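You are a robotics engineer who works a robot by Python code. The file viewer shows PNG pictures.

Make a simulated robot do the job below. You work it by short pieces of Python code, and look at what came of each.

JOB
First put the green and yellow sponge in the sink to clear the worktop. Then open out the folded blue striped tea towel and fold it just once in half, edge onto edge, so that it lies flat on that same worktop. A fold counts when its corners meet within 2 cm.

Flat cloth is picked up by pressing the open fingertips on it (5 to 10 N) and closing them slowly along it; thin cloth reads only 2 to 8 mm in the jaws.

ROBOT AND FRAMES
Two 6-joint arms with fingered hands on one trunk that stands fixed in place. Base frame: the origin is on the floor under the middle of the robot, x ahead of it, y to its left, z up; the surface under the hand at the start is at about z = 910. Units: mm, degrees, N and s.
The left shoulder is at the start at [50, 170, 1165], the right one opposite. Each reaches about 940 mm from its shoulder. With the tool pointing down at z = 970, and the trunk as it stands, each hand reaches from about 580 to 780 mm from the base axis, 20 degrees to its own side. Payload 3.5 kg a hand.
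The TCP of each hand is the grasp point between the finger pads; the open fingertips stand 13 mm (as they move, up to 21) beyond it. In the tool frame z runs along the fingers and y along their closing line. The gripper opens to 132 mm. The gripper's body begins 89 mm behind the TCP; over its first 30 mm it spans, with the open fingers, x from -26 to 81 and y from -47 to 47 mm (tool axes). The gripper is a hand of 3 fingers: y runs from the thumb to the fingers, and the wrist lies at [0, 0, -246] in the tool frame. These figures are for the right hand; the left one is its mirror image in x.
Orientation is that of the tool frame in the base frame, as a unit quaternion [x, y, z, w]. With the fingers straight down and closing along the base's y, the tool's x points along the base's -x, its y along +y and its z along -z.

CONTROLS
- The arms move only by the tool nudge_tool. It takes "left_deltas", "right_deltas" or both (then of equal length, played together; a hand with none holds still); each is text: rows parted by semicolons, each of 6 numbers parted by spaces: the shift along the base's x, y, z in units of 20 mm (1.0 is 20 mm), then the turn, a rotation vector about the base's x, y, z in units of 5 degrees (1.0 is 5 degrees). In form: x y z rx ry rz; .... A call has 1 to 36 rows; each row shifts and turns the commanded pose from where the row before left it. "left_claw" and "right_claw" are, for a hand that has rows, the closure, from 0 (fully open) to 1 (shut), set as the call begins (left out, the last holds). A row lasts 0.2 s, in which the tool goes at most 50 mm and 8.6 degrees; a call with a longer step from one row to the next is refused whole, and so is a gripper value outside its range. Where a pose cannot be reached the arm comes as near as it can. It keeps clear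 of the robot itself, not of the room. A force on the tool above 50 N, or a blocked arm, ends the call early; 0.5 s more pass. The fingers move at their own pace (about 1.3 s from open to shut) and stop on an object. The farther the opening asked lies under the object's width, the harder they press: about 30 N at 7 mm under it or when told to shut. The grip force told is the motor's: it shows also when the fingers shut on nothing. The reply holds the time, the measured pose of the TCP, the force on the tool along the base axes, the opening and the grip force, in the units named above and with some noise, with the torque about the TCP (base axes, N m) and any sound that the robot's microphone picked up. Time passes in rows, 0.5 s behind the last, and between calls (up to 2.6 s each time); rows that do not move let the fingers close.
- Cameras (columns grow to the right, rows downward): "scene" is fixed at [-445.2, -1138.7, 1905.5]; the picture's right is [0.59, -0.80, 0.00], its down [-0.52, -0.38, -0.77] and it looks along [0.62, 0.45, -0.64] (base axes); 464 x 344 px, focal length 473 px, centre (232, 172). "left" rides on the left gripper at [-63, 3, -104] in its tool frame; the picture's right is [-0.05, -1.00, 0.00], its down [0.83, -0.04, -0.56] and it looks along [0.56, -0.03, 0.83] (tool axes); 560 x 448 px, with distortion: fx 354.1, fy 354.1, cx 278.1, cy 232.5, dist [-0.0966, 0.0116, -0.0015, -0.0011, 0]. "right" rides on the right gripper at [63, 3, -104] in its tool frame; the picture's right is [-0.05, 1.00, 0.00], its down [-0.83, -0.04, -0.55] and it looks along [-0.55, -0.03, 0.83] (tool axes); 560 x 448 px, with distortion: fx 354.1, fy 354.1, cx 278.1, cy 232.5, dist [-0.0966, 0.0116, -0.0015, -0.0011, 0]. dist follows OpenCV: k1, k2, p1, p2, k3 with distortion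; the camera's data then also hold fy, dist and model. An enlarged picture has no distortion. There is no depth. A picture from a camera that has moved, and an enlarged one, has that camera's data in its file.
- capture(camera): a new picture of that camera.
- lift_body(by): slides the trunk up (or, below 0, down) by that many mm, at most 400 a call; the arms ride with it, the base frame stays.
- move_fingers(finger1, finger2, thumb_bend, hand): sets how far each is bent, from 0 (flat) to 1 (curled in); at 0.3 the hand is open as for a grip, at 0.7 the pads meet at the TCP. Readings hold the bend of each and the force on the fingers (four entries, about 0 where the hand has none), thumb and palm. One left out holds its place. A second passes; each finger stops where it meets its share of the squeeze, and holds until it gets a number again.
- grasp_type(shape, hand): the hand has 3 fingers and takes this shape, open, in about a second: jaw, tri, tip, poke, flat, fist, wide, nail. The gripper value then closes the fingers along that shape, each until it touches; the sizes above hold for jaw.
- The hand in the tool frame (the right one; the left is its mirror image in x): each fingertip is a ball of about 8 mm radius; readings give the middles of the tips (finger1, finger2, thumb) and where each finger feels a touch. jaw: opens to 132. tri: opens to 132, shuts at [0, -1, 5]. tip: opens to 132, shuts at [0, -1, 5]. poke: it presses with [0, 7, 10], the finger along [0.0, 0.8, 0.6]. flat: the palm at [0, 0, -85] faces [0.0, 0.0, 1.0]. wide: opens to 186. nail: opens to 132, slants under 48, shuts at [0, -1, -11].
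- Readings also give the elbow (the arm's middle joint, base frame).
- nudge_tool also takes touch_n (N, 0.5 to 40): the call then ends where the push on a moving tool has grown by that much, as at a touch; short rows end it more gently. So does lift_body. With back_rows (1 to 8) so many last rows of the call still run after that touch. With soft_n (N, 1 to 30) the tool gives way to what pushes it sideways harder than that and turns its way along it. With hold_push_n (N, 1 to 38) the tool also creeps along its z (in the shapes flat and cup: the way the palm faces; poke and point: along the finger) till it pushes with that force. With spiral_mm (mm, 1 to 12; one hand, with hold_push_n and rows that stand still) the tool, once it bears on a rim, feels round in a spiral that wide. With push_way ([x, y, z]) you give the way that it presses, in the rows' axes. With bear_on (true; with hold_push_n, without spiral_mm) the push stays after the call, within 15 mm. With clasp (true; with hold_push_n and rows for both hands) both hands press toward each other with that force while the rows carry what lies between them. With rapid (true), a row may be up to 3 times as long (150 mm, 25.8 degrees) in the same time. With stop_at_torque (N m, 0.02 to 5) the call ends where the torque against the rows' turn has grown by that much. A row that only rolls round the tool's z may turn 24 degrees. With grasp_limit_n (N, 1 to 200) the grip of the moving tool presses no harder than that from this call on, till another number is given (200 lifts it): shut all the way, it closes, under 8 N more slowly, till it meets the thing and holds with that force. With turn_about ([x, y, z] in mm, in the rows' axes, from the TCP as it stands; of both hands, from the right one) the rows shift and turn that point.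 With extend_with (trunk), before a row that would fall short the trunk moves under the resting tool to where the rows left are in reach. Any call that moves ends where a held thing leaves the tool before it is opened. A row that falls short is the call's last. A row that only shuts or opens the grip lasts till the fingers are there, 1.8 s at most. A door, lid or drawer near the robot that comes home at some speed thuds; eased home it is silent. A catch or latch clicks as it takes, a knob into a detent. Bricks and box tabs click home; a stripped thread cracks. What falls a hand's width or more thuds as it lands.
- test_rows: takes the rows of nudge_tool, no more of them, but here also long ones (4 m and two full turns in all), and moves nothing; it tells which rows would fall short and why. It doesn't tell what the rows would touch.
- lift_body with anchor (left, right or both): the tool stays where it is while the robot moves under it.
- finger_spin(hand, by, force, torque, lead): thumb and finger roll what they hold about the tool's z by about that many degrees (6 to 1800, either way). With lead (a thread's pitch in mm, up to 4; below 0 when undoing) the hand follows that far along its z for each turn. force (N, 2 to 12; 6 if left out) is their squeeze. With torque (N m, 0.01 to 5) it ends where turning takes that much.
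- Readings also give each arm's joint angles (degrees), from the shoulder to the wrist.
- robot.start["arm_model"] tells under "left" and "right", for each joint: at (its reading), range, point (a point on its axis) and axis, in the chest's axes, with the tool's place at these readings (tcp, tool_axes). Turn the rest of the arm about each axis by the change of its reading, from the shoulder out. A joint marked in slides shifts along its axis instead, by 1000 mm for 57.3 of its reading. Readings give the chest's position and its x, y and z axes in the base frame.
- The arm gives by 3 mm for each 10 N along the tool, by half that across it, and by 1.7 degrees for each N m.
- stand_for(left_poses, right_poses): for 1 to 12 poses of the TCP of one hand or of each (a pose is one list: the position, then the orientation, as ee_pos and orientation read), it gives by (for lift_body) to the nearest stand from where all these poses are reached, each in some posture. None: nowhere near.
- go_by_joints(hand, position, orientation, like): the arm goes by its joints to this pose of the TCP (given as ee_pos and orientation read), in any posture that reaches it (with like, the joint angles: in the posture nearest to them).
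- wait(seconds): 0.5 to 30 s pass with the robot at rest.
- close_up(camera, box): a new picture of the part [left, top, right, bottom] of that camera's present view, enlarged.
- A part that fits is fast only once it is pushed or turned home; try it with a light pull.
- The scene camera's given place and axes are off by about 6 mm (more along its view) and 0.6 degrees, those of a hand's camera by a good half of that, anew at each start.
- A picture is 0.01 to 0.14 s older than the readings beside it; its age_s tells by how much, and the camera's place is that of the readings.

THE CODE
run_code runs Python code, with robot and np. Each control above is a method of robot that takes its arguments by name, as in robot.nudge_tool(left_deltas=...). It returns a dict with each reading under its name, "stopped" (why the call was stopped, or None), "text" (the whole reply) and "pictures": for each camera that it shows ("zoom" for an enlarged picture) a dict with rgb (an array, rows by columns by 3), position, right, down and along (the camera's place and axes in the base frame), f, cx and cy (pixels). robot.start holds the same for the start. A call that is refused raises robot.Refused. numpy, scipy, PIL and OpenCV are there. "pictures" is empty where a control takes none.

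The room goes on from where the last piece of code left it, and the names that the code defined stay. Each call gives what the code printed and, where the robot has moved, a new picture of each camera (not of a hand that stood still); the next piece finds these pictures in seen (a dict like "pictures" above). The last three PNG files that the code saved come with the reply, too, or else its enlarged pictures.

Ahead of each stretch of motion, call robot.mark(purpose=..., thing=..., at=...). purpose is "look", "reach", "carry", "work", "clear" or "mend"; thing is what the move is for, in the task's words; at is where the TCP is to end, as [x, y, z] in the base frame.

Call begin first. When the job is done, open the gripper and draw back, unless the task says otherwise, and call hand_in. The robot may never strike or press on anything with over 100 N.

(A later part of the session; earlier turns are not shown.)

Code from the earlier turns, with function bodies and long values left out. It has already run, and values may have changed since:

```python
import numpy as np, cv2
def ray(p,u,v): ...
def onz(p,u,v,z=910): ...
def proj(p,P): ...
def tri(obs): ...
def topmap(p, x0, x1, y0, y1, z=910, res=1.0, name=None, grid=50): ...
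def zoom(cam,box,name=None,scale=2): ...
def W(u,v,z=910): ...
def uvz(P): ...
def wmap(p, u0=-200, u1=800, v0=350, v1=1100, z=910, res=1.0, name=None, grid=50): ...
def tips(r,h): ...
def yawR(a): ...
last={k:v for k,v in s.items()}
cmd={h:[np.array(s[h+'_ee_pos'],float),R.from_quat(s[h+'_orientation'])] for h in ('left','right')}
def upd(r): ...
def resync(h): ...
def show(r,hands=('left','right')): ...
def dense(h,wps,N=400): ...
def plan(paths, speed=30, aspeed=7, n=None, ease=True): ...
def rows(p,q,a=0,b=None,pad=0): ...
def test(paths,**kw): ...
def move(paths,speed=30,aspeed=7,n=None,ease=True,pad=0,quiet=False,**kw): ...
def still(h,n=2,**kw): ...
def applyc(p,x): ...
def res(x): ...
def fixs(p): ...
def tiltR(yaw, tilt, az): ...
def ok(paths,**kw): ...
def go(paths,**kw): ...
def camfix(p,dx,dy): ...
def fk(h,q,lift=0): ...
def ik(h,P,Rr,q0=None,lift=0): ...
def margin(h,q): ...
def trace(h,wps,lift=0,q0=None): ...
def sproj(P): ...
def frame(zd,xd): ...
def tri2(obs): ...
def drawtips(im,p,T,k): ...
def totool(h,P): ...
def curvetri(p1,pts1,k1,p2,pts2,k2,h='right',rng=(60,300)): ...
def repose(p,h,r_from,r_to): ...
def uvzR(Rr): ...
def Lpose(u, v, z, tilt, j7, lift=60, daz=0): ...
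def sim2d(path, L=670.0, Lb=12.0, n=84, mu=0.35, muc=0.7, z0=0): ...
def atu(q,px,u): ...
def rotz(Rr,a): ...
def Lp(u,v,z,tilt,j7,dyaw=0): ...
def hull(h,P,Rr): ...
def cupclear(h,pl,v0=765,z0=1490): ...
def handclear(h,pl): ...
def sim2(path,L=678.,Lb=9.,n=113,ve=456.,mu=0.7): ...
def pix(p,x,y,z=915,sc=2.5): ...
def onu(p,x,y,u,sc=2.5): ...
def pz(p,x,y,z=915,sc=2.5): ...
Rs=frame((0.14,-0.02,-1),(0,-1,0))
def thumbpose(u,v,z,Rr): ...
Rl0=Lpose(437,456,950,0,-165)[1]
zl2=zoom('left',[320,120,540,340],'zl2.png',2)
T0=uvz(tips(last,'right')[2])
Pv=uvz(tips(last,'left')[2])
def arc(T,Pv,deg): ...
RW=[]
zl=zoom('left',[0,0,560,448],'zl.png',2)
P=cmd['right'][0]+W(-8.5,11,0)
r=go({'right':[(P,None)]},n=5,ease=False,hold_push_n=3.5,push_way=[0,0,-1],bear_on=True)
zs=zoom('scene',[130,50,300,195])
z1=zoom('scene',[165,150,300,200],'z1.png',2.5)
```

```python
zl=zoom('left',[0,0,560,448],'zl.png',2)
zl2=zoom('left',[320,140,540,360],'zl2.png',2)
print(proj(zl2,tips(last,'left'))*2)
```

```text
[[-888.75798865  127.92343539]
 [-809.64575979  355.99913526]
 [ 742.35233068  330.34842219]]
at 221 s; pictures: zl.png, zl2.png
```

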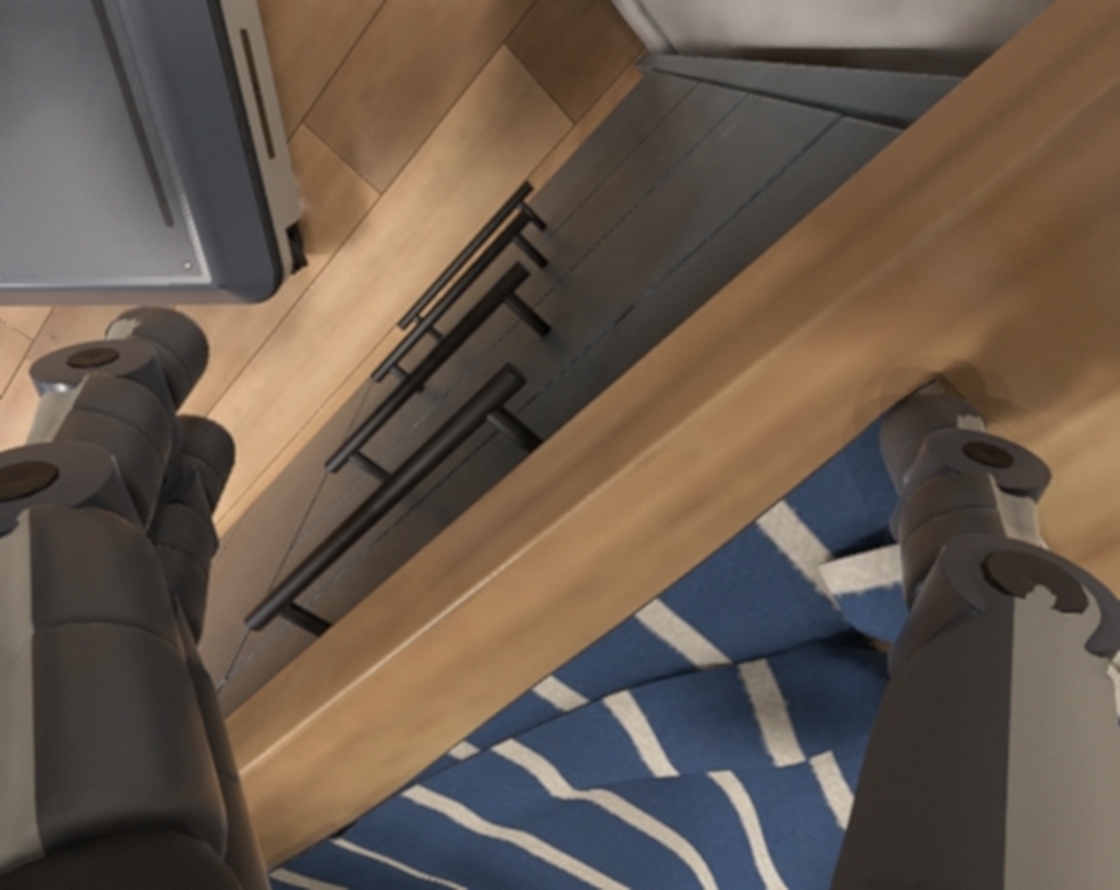

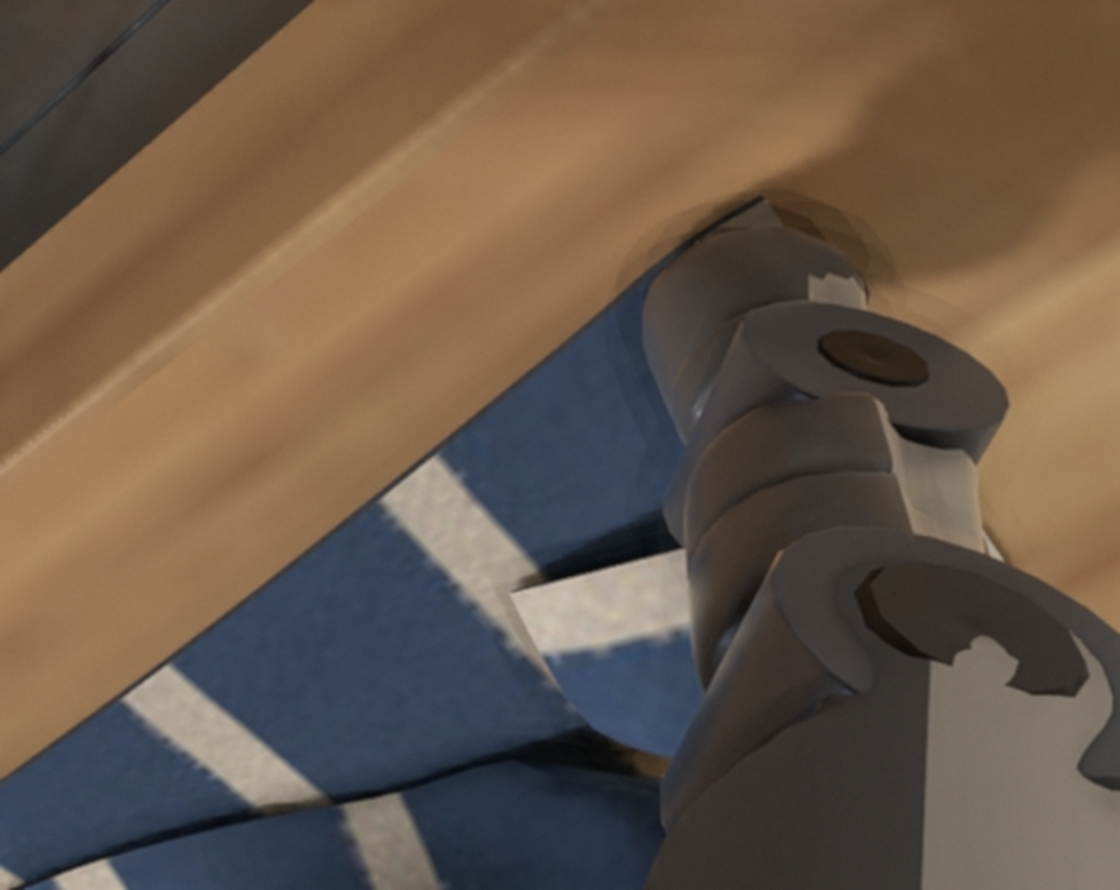

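```python
f1=fixs(z1)
print('top',pz(f1,128,428,917).round(1),'bottom',pz(f1,175,465,915).round(1),'fold',pz(f1,1040,381,915).round(1))
za=zoom('scene',[255,148,295,178],'za.png',2.5)
zb=zoom('scene',[172,160,202,184],'zb.png',2.5)
for n,(x,y,z) in dict(bcorner=(937,377,912),b2=(768,508,912),b3=(648,607,912),b4=(545,682,912),flapcorner=(818,567,918),hem3=(753,661,916),hem4=(617,693,915),hem5=(503,743,915),hem6=(408,789,914)).items():
    print(n,uvz(onz(zl,x/2,y/2,z)).round(1))
```

```text
top [ 38.1 504.8 917. ] bottom [ 17.  520.3 915. ] fold [ 14.  844.4 915. ]
bcorner [502.4 506.  912. ]
b2 [459.1 509.6 912. ]
b3 [418.9 514.5 912. ]
b4 [379.1 516.6 912. ]
flapcorner [458.8 527.7 918. ]
hem3 [427.5 547.2 916. ]
hem4 [392.4 531.9 915. ]
hem5 [352.8 524.8 915. ]
hem6 [311.9 520.7 914. ]
at 221 s; pictures: za.png, zb.png
```

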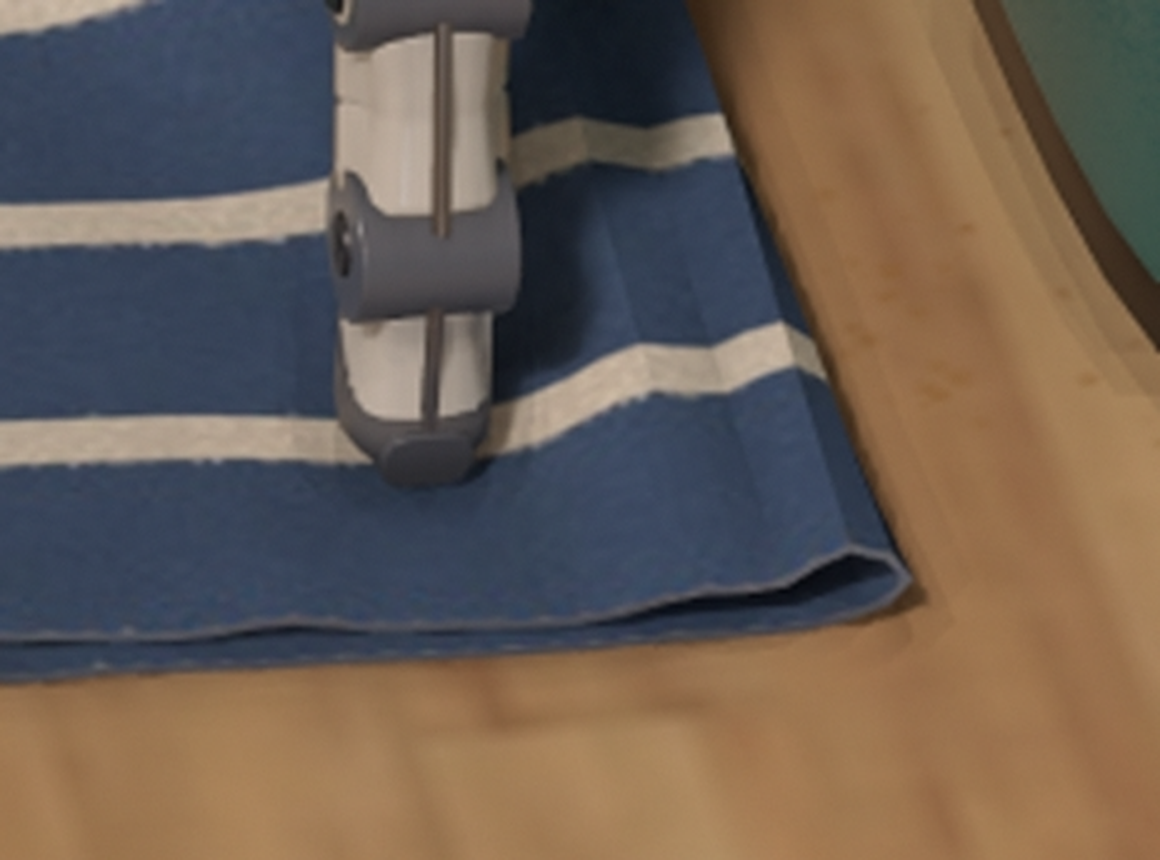

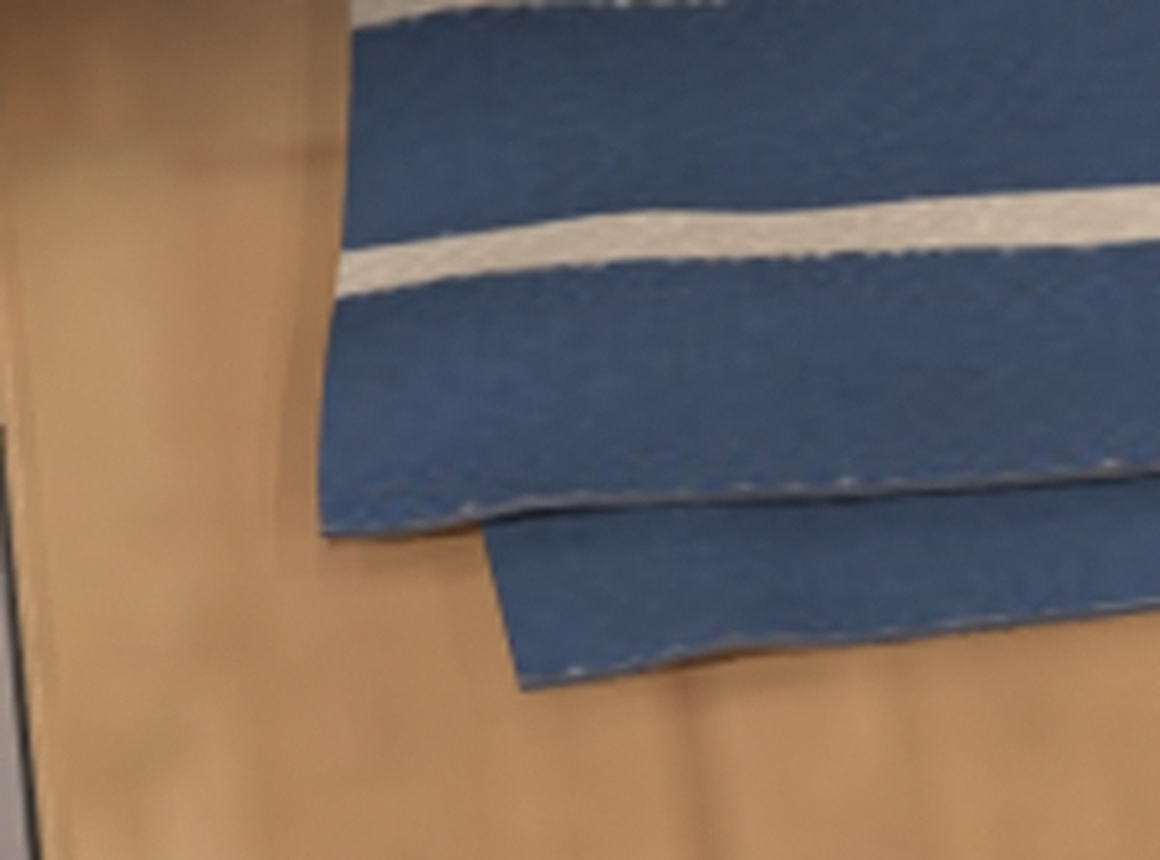

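```python
P=cmd['right'][0]+W(-12,12,0)
robot.mark(purpose='work',thing='blue striped tea towel',at=P.round().tolist())
r=go({'right':[(P,None)]},n=6,ease=False,hold_push_n=3,push_way=[0,0,-1],bear_on=True); show(r,['left'])
resync('right')
zs=zoom('scene',[130,50,300,195])
z1=zoom('scene',[165,150,300,200],'z1.png',2.5)
im=wmap(fixs(zs),-80,560,420,900,z=915,res=0.6,name='m.png')
zl=zoom('left',[0,0,560,448],'zl.png',2)
```

```text
t 222.7 stopped None
  right uvz [114.8 810.3 931.7] F [-0.2, 0.9, 1.1] w 130.6 gf 0.0 J [30.5, 86.1, 0.0, 15.0, 6.8, -85.3, -76.3] ff [0.0, 0.0, 0.1, 0.0, 0.1, 0.1]
t 222.7 stopped None
  left uvz [443.5 456.4 920.4] F [-1.1, -0.3, 6.0] w 131.0 gf 0.0 J [-17.2, 84.7, 0.0, 10.9, -0.3, -83.6, -165.6] ff [0.1, 0.1, 0.0, 0.0, 0.2, 0.0]
at 223 s; pictures: scene, right, z1.png, m.png, zl.png
```

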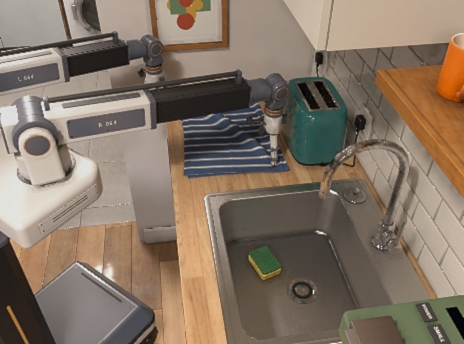

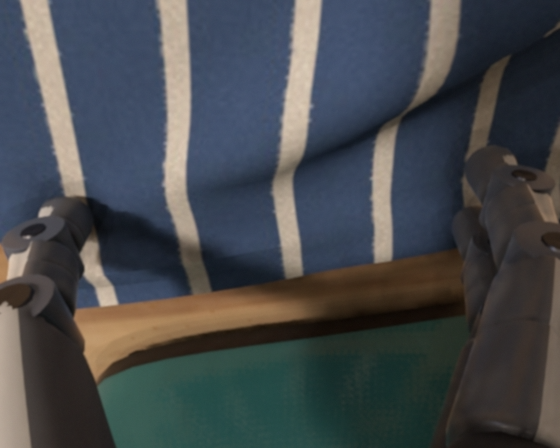

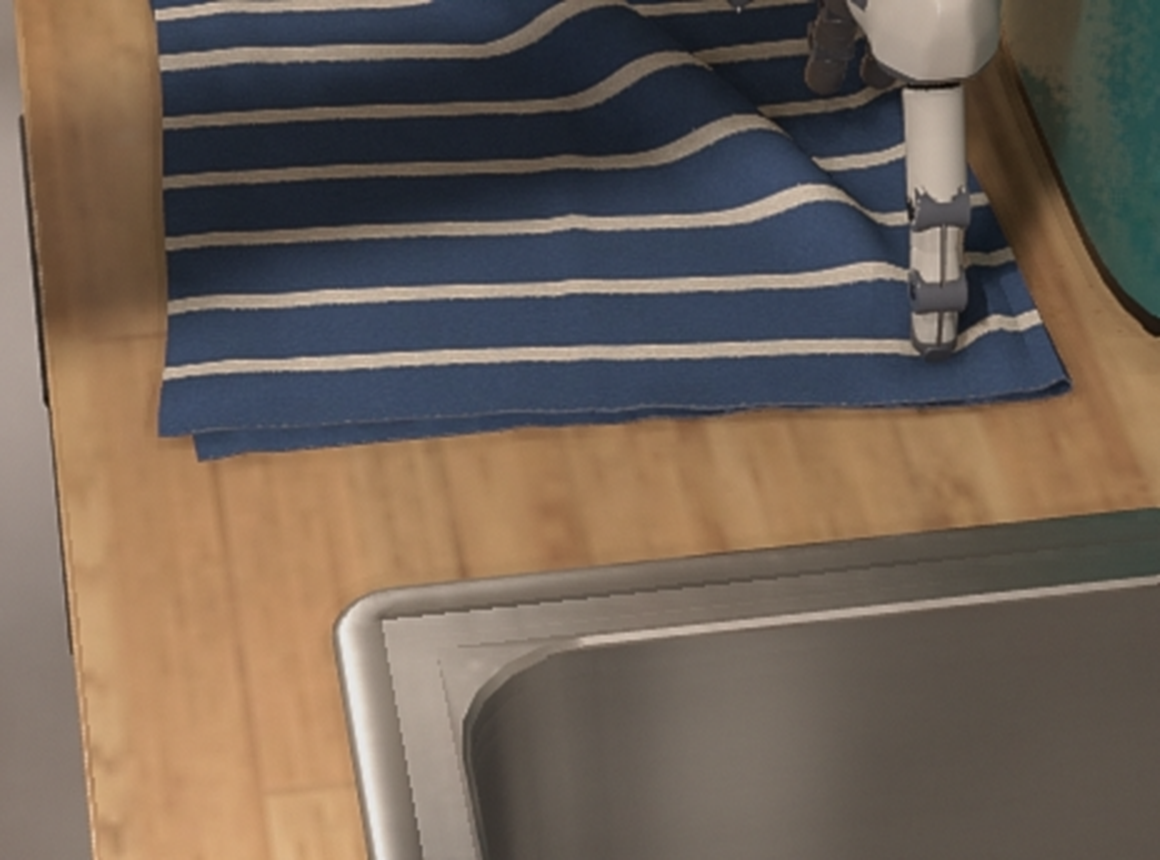

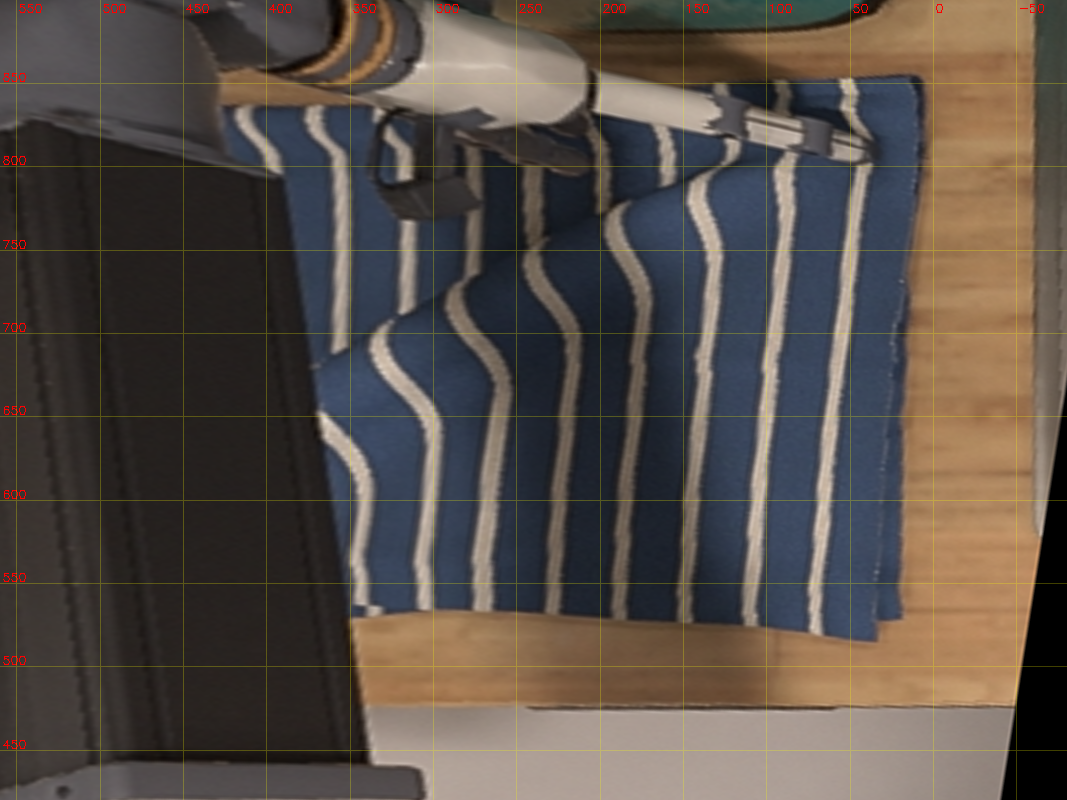

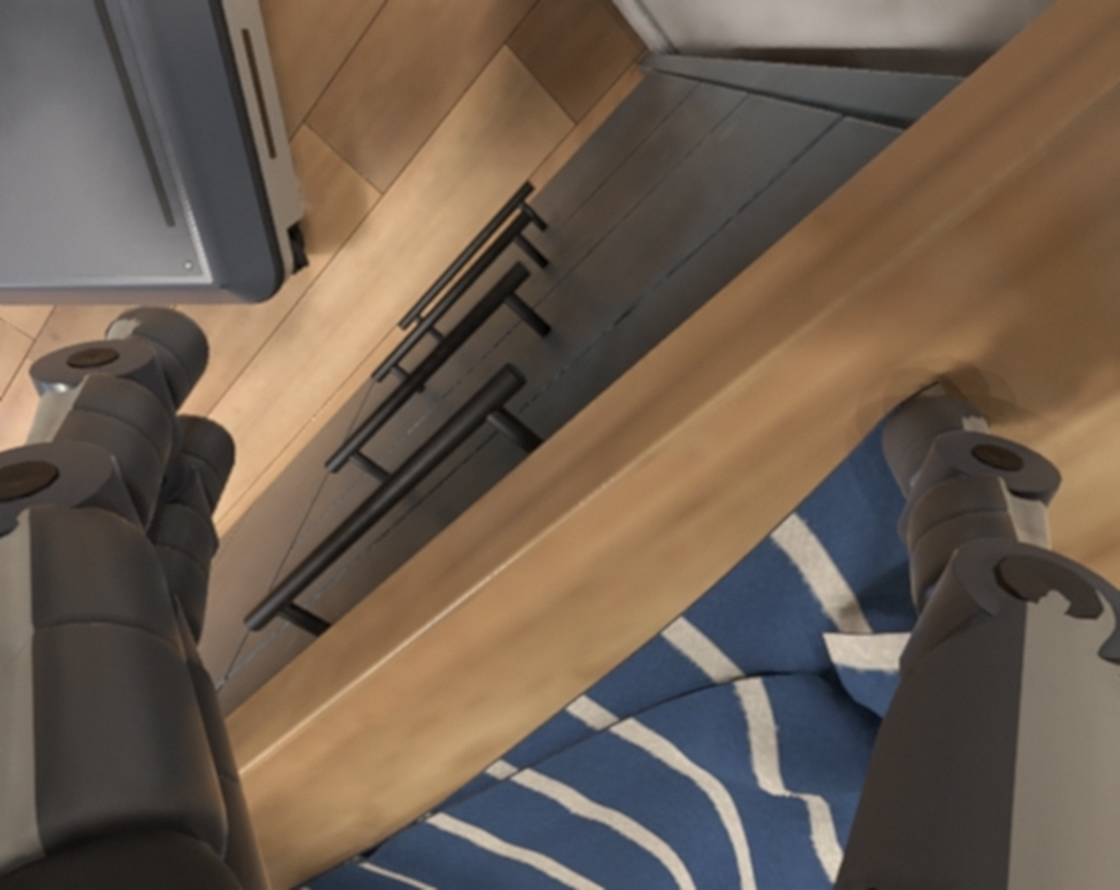

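```python
P=cmd['right'][0]+W(13,-17,0)
robot.mark(purpose='mend',thing='blue striped tea towel',at=P.round().tolist())
r=go({'right':[(P,None)]},n=6,ease=False,hold_push_n=2.5,push_way=[0,0,-1]); resync('right')
Rs2=frame((0.14,-0.12,-1),(0,-1,0))
RW=[(cmd['right'][0]+W(0,-3,22),None),thumbpose(58,660,965,Rs),thumbpose(58,545,950,Rs2)]
trace('right',RW+[thumbpose(58,535,921,Rs2),thumbpose(34,535,921,Rs2)],60)
robot.mark(purpose='reach',thing='blue striped tea towel',at=RW[-1][0].round().tolist())
r=go({'right':RW},speed=25); show(r,['left'])
zs=zoom('scene',[130,50,300,195],'a.png',2.5)
im=wmap(fixs(zs),-80,560,420,900,z=915,res=0.6,name='m.png')
zl=zoom('left',[0,0,560,448],'zl.png',2)
```

```text
t 224.4 stopped None
  right uvz [126.4 794.2 933. ] F [-0.2, -1.2, 3.3] w 131.8 gf 0.1 J [29.0, 86.0, 0.0, 14.3, 6.6, -85.0, -74.9] ff [0.0, 0.0, 0.1, 0.0, 0.1, 0.0]
Traceback (most recent call last):
  File "code127", line 6, in <module>
    trace('right',RW+[thumbpose(58,535,921,Rs2),thumbpose(34,535,921,Rs2)],60)
    ~~~~~^^^^^^^^^^^^^^^^^^^^^^^^^^^^^^^^^^^^^^^^^^^^^^^^^^^^^^^^^^^^^^^^^^^^^
  File "code37", line 25, in trace
    q=ik(h,P,Rr,q,lift); print(h,uvz(P).round(0),'tz',uvz(Rr.apply([0,0,1])).round(2),'q',q[[0,1,3,4,5,6]].round(0),'margin',round(margin(h,q),1))
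  File "code37", line 19, in ik
    x=least_squares(f,q0[idx]).x; q=q0.copy(); q[idx]=x; return q
      ~~~~~~~~~~~~~^^^^^^^^^^^
  File "code37", line 18, in f
    return np.r_[p-P,300*R.from_matrix(Rm@Rr.as_matrix().T).as_rotvec()]
                                          ^^^^^^^^^^^^
AttributeError: 'NoneType' object has no attribute 'as_matrix'
at 225 s; pictures: scene, right
```

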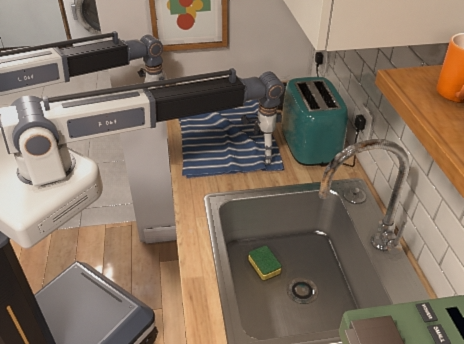

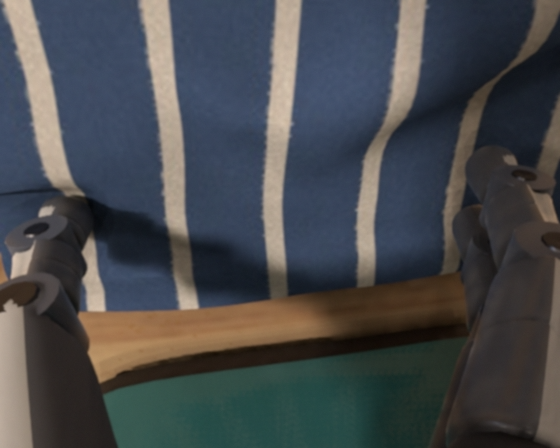

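```python
zs=zoom('scene',[130,50,300,195])
z1=zoom('scene',[165,130,300,200],'z1.png',2.5)
im=wmap(fixs(zs),-80,560,420,900,z=915,res=0.6,name='m.png')
zl=zoom('left',[0,0,560,448],'zl.png',2)
```

```text
at 228 s; pictures: z1.png, m.png, zl.png
```

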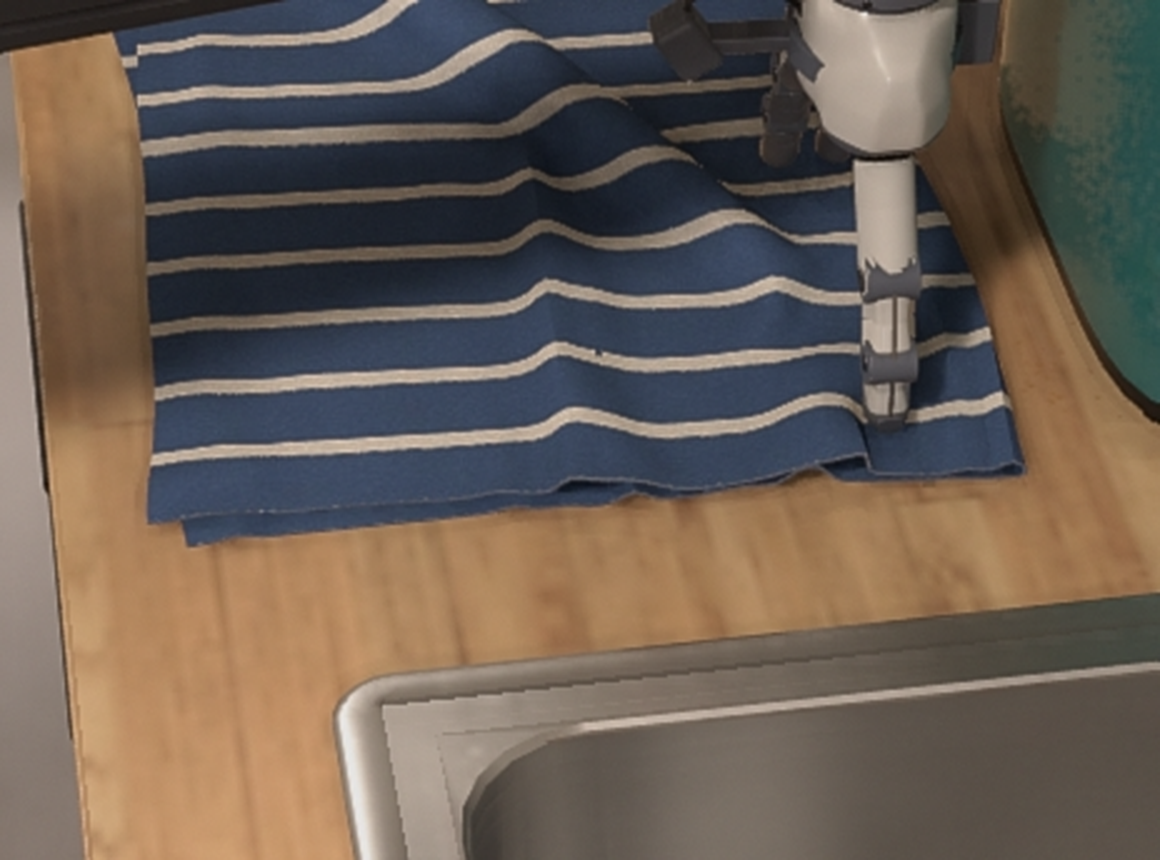

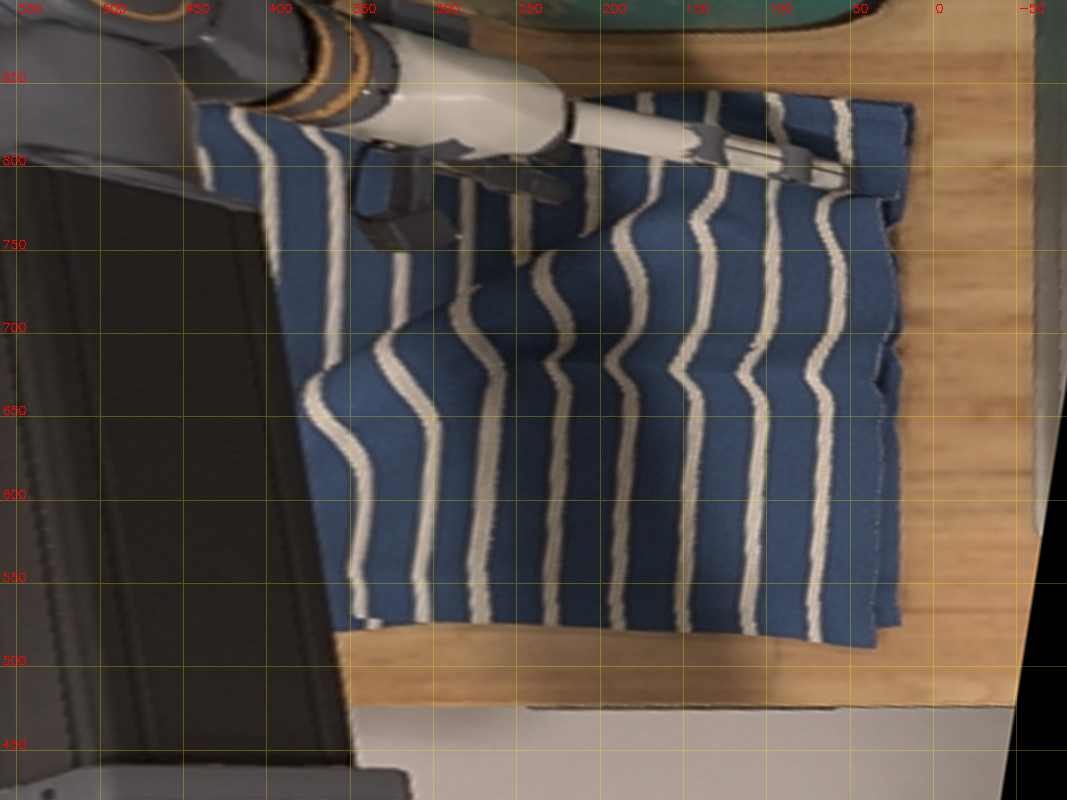

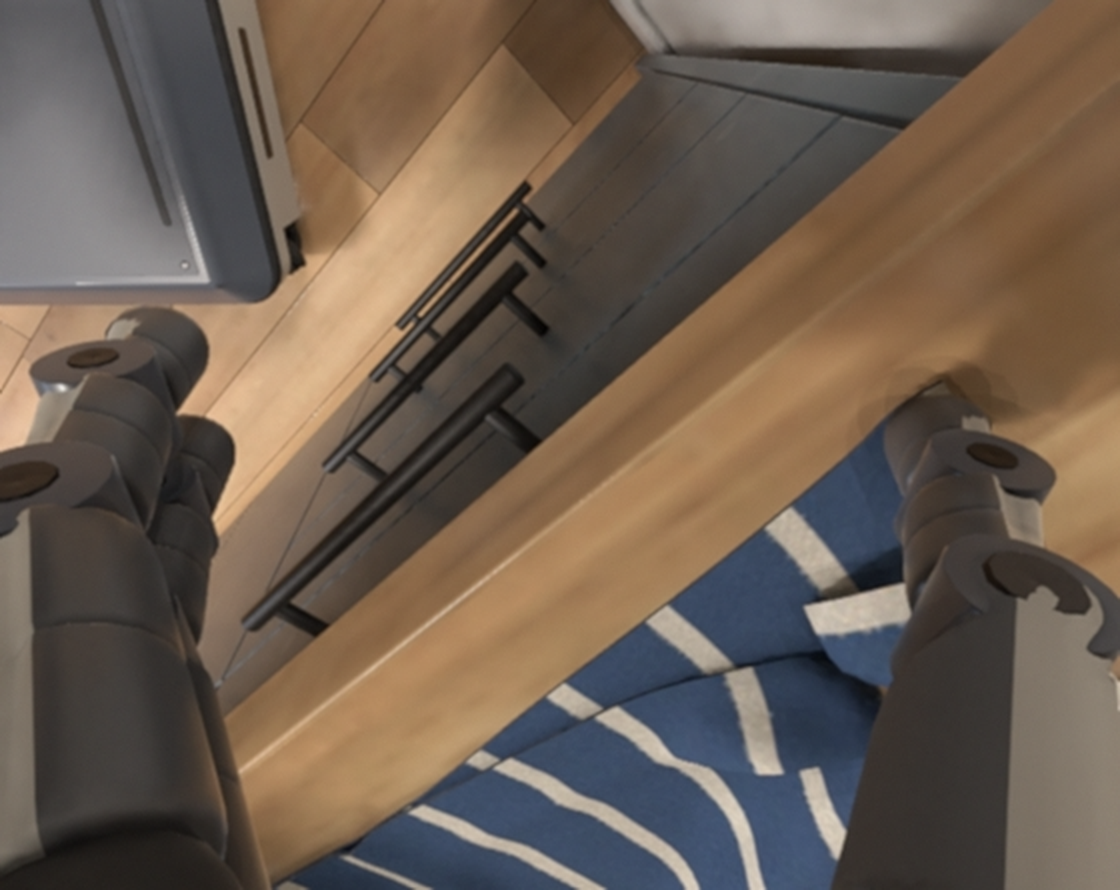

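```python
Rs2=frame((0.14,-0.14,-1),(0,-1,0))
RW=[(cmd['right'][0]+W(0,-2,24),Rs),thumbpose(52,670,965,Rs),thumbpose(51,545,942,Rs2),thumbpose(51,535,926,Rs2)]
trace('right',RW+[thumbpose(51,519,921,Rs2),thumbpose(35,519,921,Rs2)],60)
robot.mark(purpose='reach',thing='blue striped tea towel',at=RW[-1][0].round().tolist())
r=go({'right':RW},speed=25); show(r,['left'])
print('right tips',[uvz(t).round(1) for t in tips(last,'right')])
zs=zoom('scene',[130,50,300,195],'a.png',2.5)
im=wmap(fixs(zs),-80,560,420,900,z=915,res=0.6,name='m.png')
zr=zoom('right',[0,0,560,448],'zr.png',2)
```

```text
right [126. 792. 957.] tz [ 0.14 -0.02 -0.99] q [ 30.  88.  14.   8. -87. -75.] margin 9.6
right [126. 670. 979.] tz [ 0.14 -0.02 -0.99] q [ 26.  90.   7.   8. -88. -71.] margin 26.6
right [125. 546. 956.] tz [ 0.14 -0.14 -0.98] q [ 23.  87.   2.  10. -91. -68.] margin 11.3
right [125. 536. 940.] tz [ 0.14 -0.14 -0.98] q [ 22.  84.   2.  10. -89. -68.] margin 9.0
right [125. 520. 935.] tz [ 0.14 -0.14 -0.98] q [ 21.  84.   1.  10. -88. -68.] margin 5.0
right [109. 520. 935.] tz [ 0.14 -0.14 -0.98] q [ 23.  84.   1.  10. -88. -69.] margin 3.2
t 231.5 stopped None
  right uvz [126.3 534.3 939.9] F [-0.1, 0.4, 0.3] w 131.8 gf 0.2 J [22.1, 84.6, 0.0, 1.7, 10.9, -88.6, -68.1] ff [0.0, 0.0, 0.0, 0.0, 0.0, 0.0]
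t 231.5 stopped None
  left uvz [443.5 456.2 920.7] F [-0.8, -0.1, 5.6] w 132.0 gf 0.2 J [-17.2, 84.7, 0.0, 10.9, -0.4, -83.5, -165.6] ff [0.0, 0.0, 0.0, 0.0, 0.1, 0.1]
right tips [array([199. , 522. , 946.9]), array([200.2, 546.1, 944.3]), array([ 52.4, 533.6, 925.2])]
at 232 s; pictures: scene, right, a.png, m.png, zr.png
```

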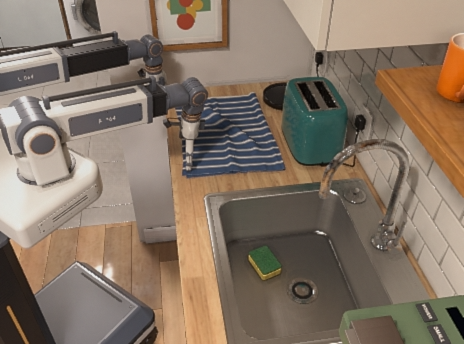

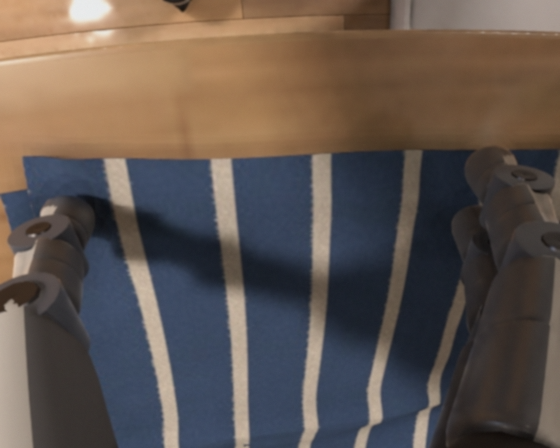

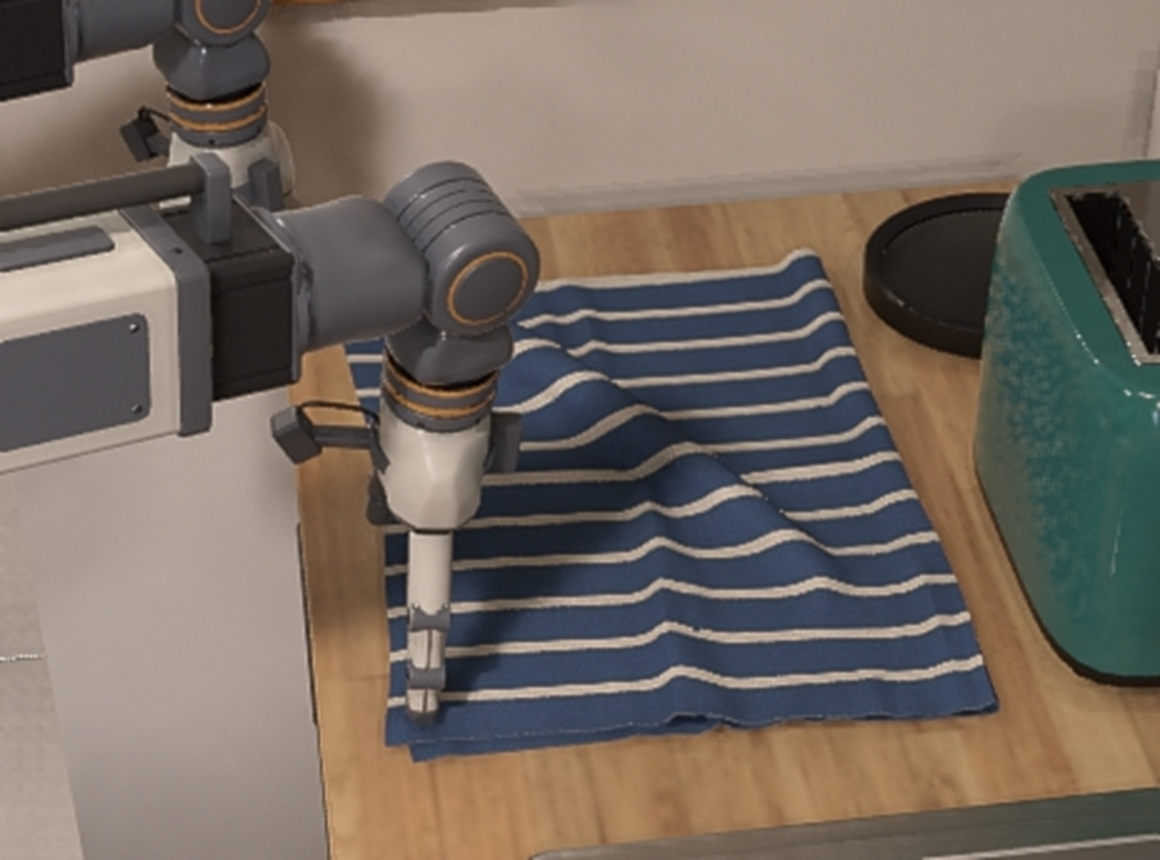

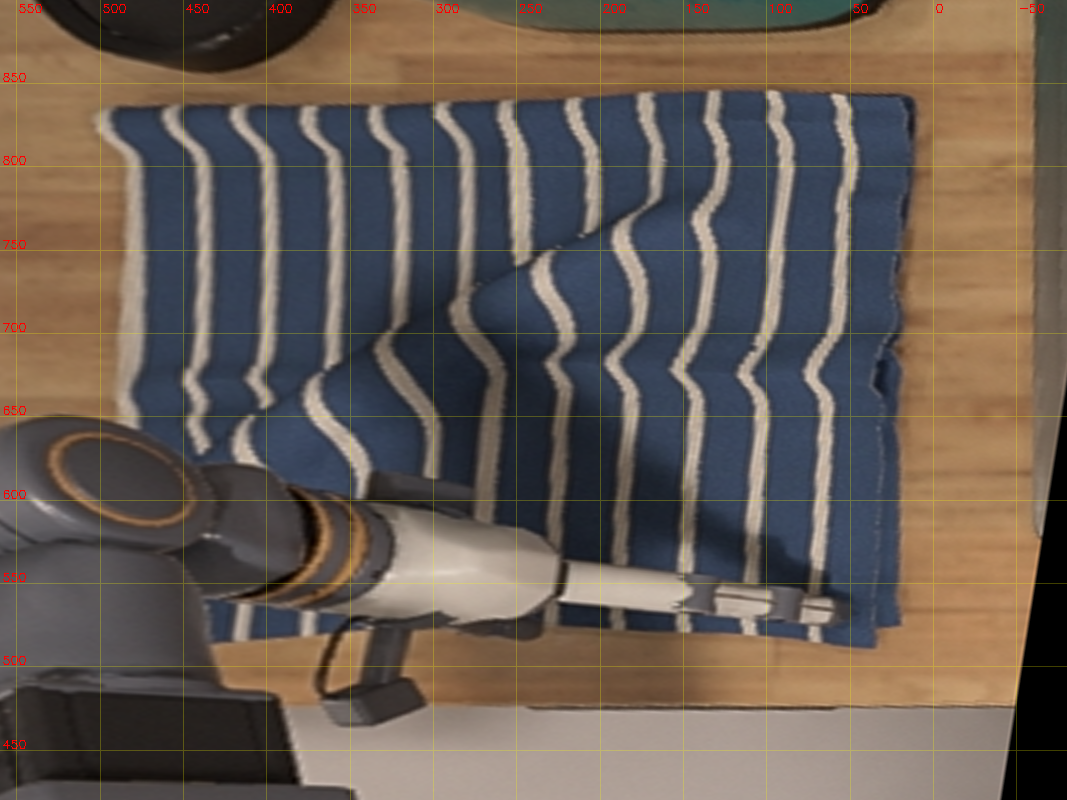

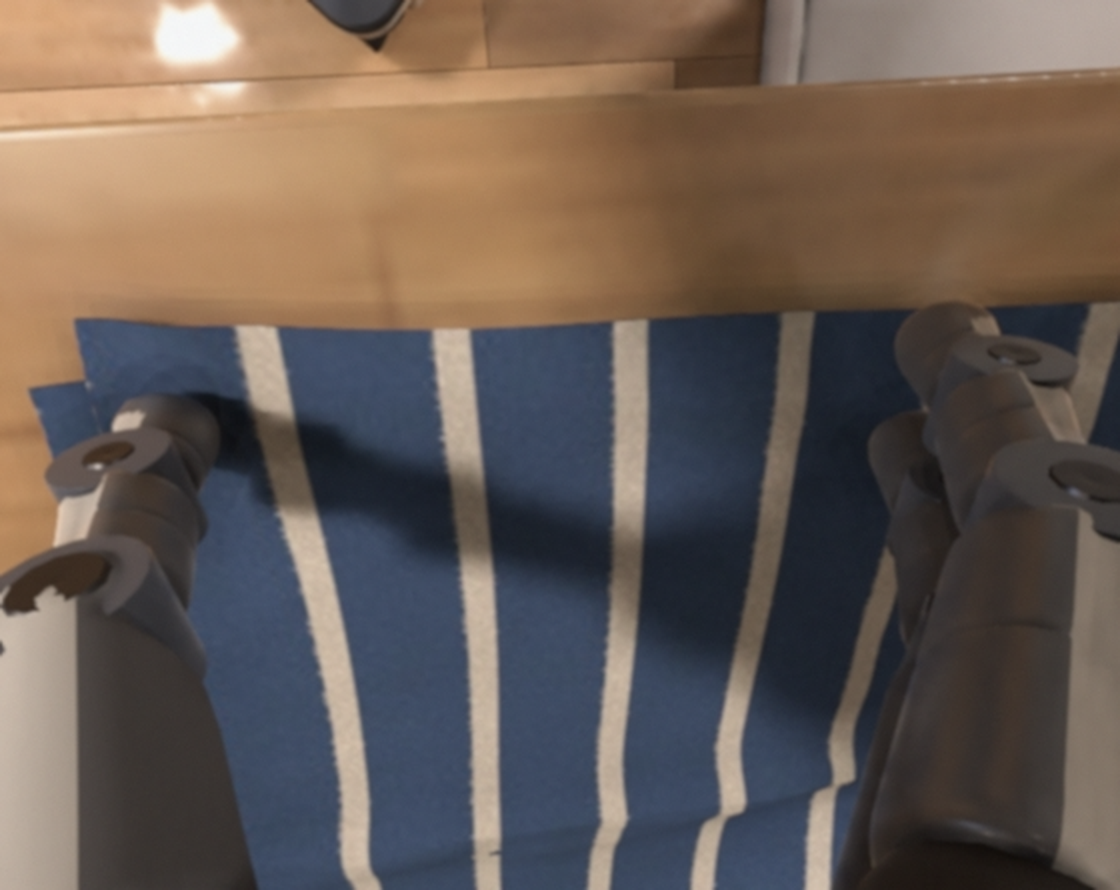

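```python
robot.mark(purpose='work',thing='blue striped tea towel',at=thumbpose(37,516,920,Rs2)[0].round().tolist())
r=go({'right':[thumbpose(51,535,920.5,Rs2)]},n=2,ease=False)
r=still('right',3,hold_push_n=3,push_way=[0,0,-1]); resync('right')
P0=cmd['right'][0]
r=go({'right':[(P0+W(-1,-16,0),None),(P0+W(-14,-19,0),None)]},n=9,ease=False,hold_push_n=3,push_way=[0,0,-1],bear_on=True); resync('right'); show(r,['left'])
print('right tips',[uvz(t).round(1) for t in tips(last,'right')])
zs=zoom('scene',[130,50,300,195],'a.png',2.5)
im=wmap(fixs(zs),-80,560,420,900,z=915,res=0.6,name='m.png')
zl=zoom('left',[0,0,560,448],'zl.png',2)
```

```text
t 232.4 stopped None
  right uvz [125.9 536.5 934.9] F [0.9, 0.0, 2.0] w 131.7 gf 0.1 J [21.9, 84.0, 0.0, 1.8, 10.5, -88.1, -68.0] ff [0.0, 0.1, 0.0, 0.1, 0.0, 0.0]
t 233.5 stopped None
  right uvz [125.8 536.6 934.6] F [-0.3, 0.1, 2.4] w 131.7 gf 0.0 J [21.9, 84.0, 0.0, 1.8, 10.4, -88.2, -67.9] ff [0.0, 0.1, 0.1, 0.0, 0.0, 0.0]
t 236.5 stopped None
  right uvz [112.5 515.6 934.2] F [1.3, 1.0, 3.3] w 131.8 gf 0.1 J [22.5, 83.7, 0.0, 0.5, 10.5, -88.0, -68.7] ff [0.1, 0.0, 0.1, 0.0, 0.0, 0.1]
t 236.5 stopped None
  left uvz [443.3 456.4 920.4] F [1.0, -0.7, 6.5] w 131.7 gf 0.2 J [-17.2, 84.7, 0.0, 10.9, -0.4, -83.4, -165.6] ff [0.1, 0.1, 0.1, 0.1, 0.1, 0.1]
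right tips [array([185.2, 503.1, 940.8]), array([186.5, 527.2, 938.2]), array([ 38.8, 514.3, 918.6])]
at 237 s; pictures: scene, right, a.png, m.png, zl.png
```

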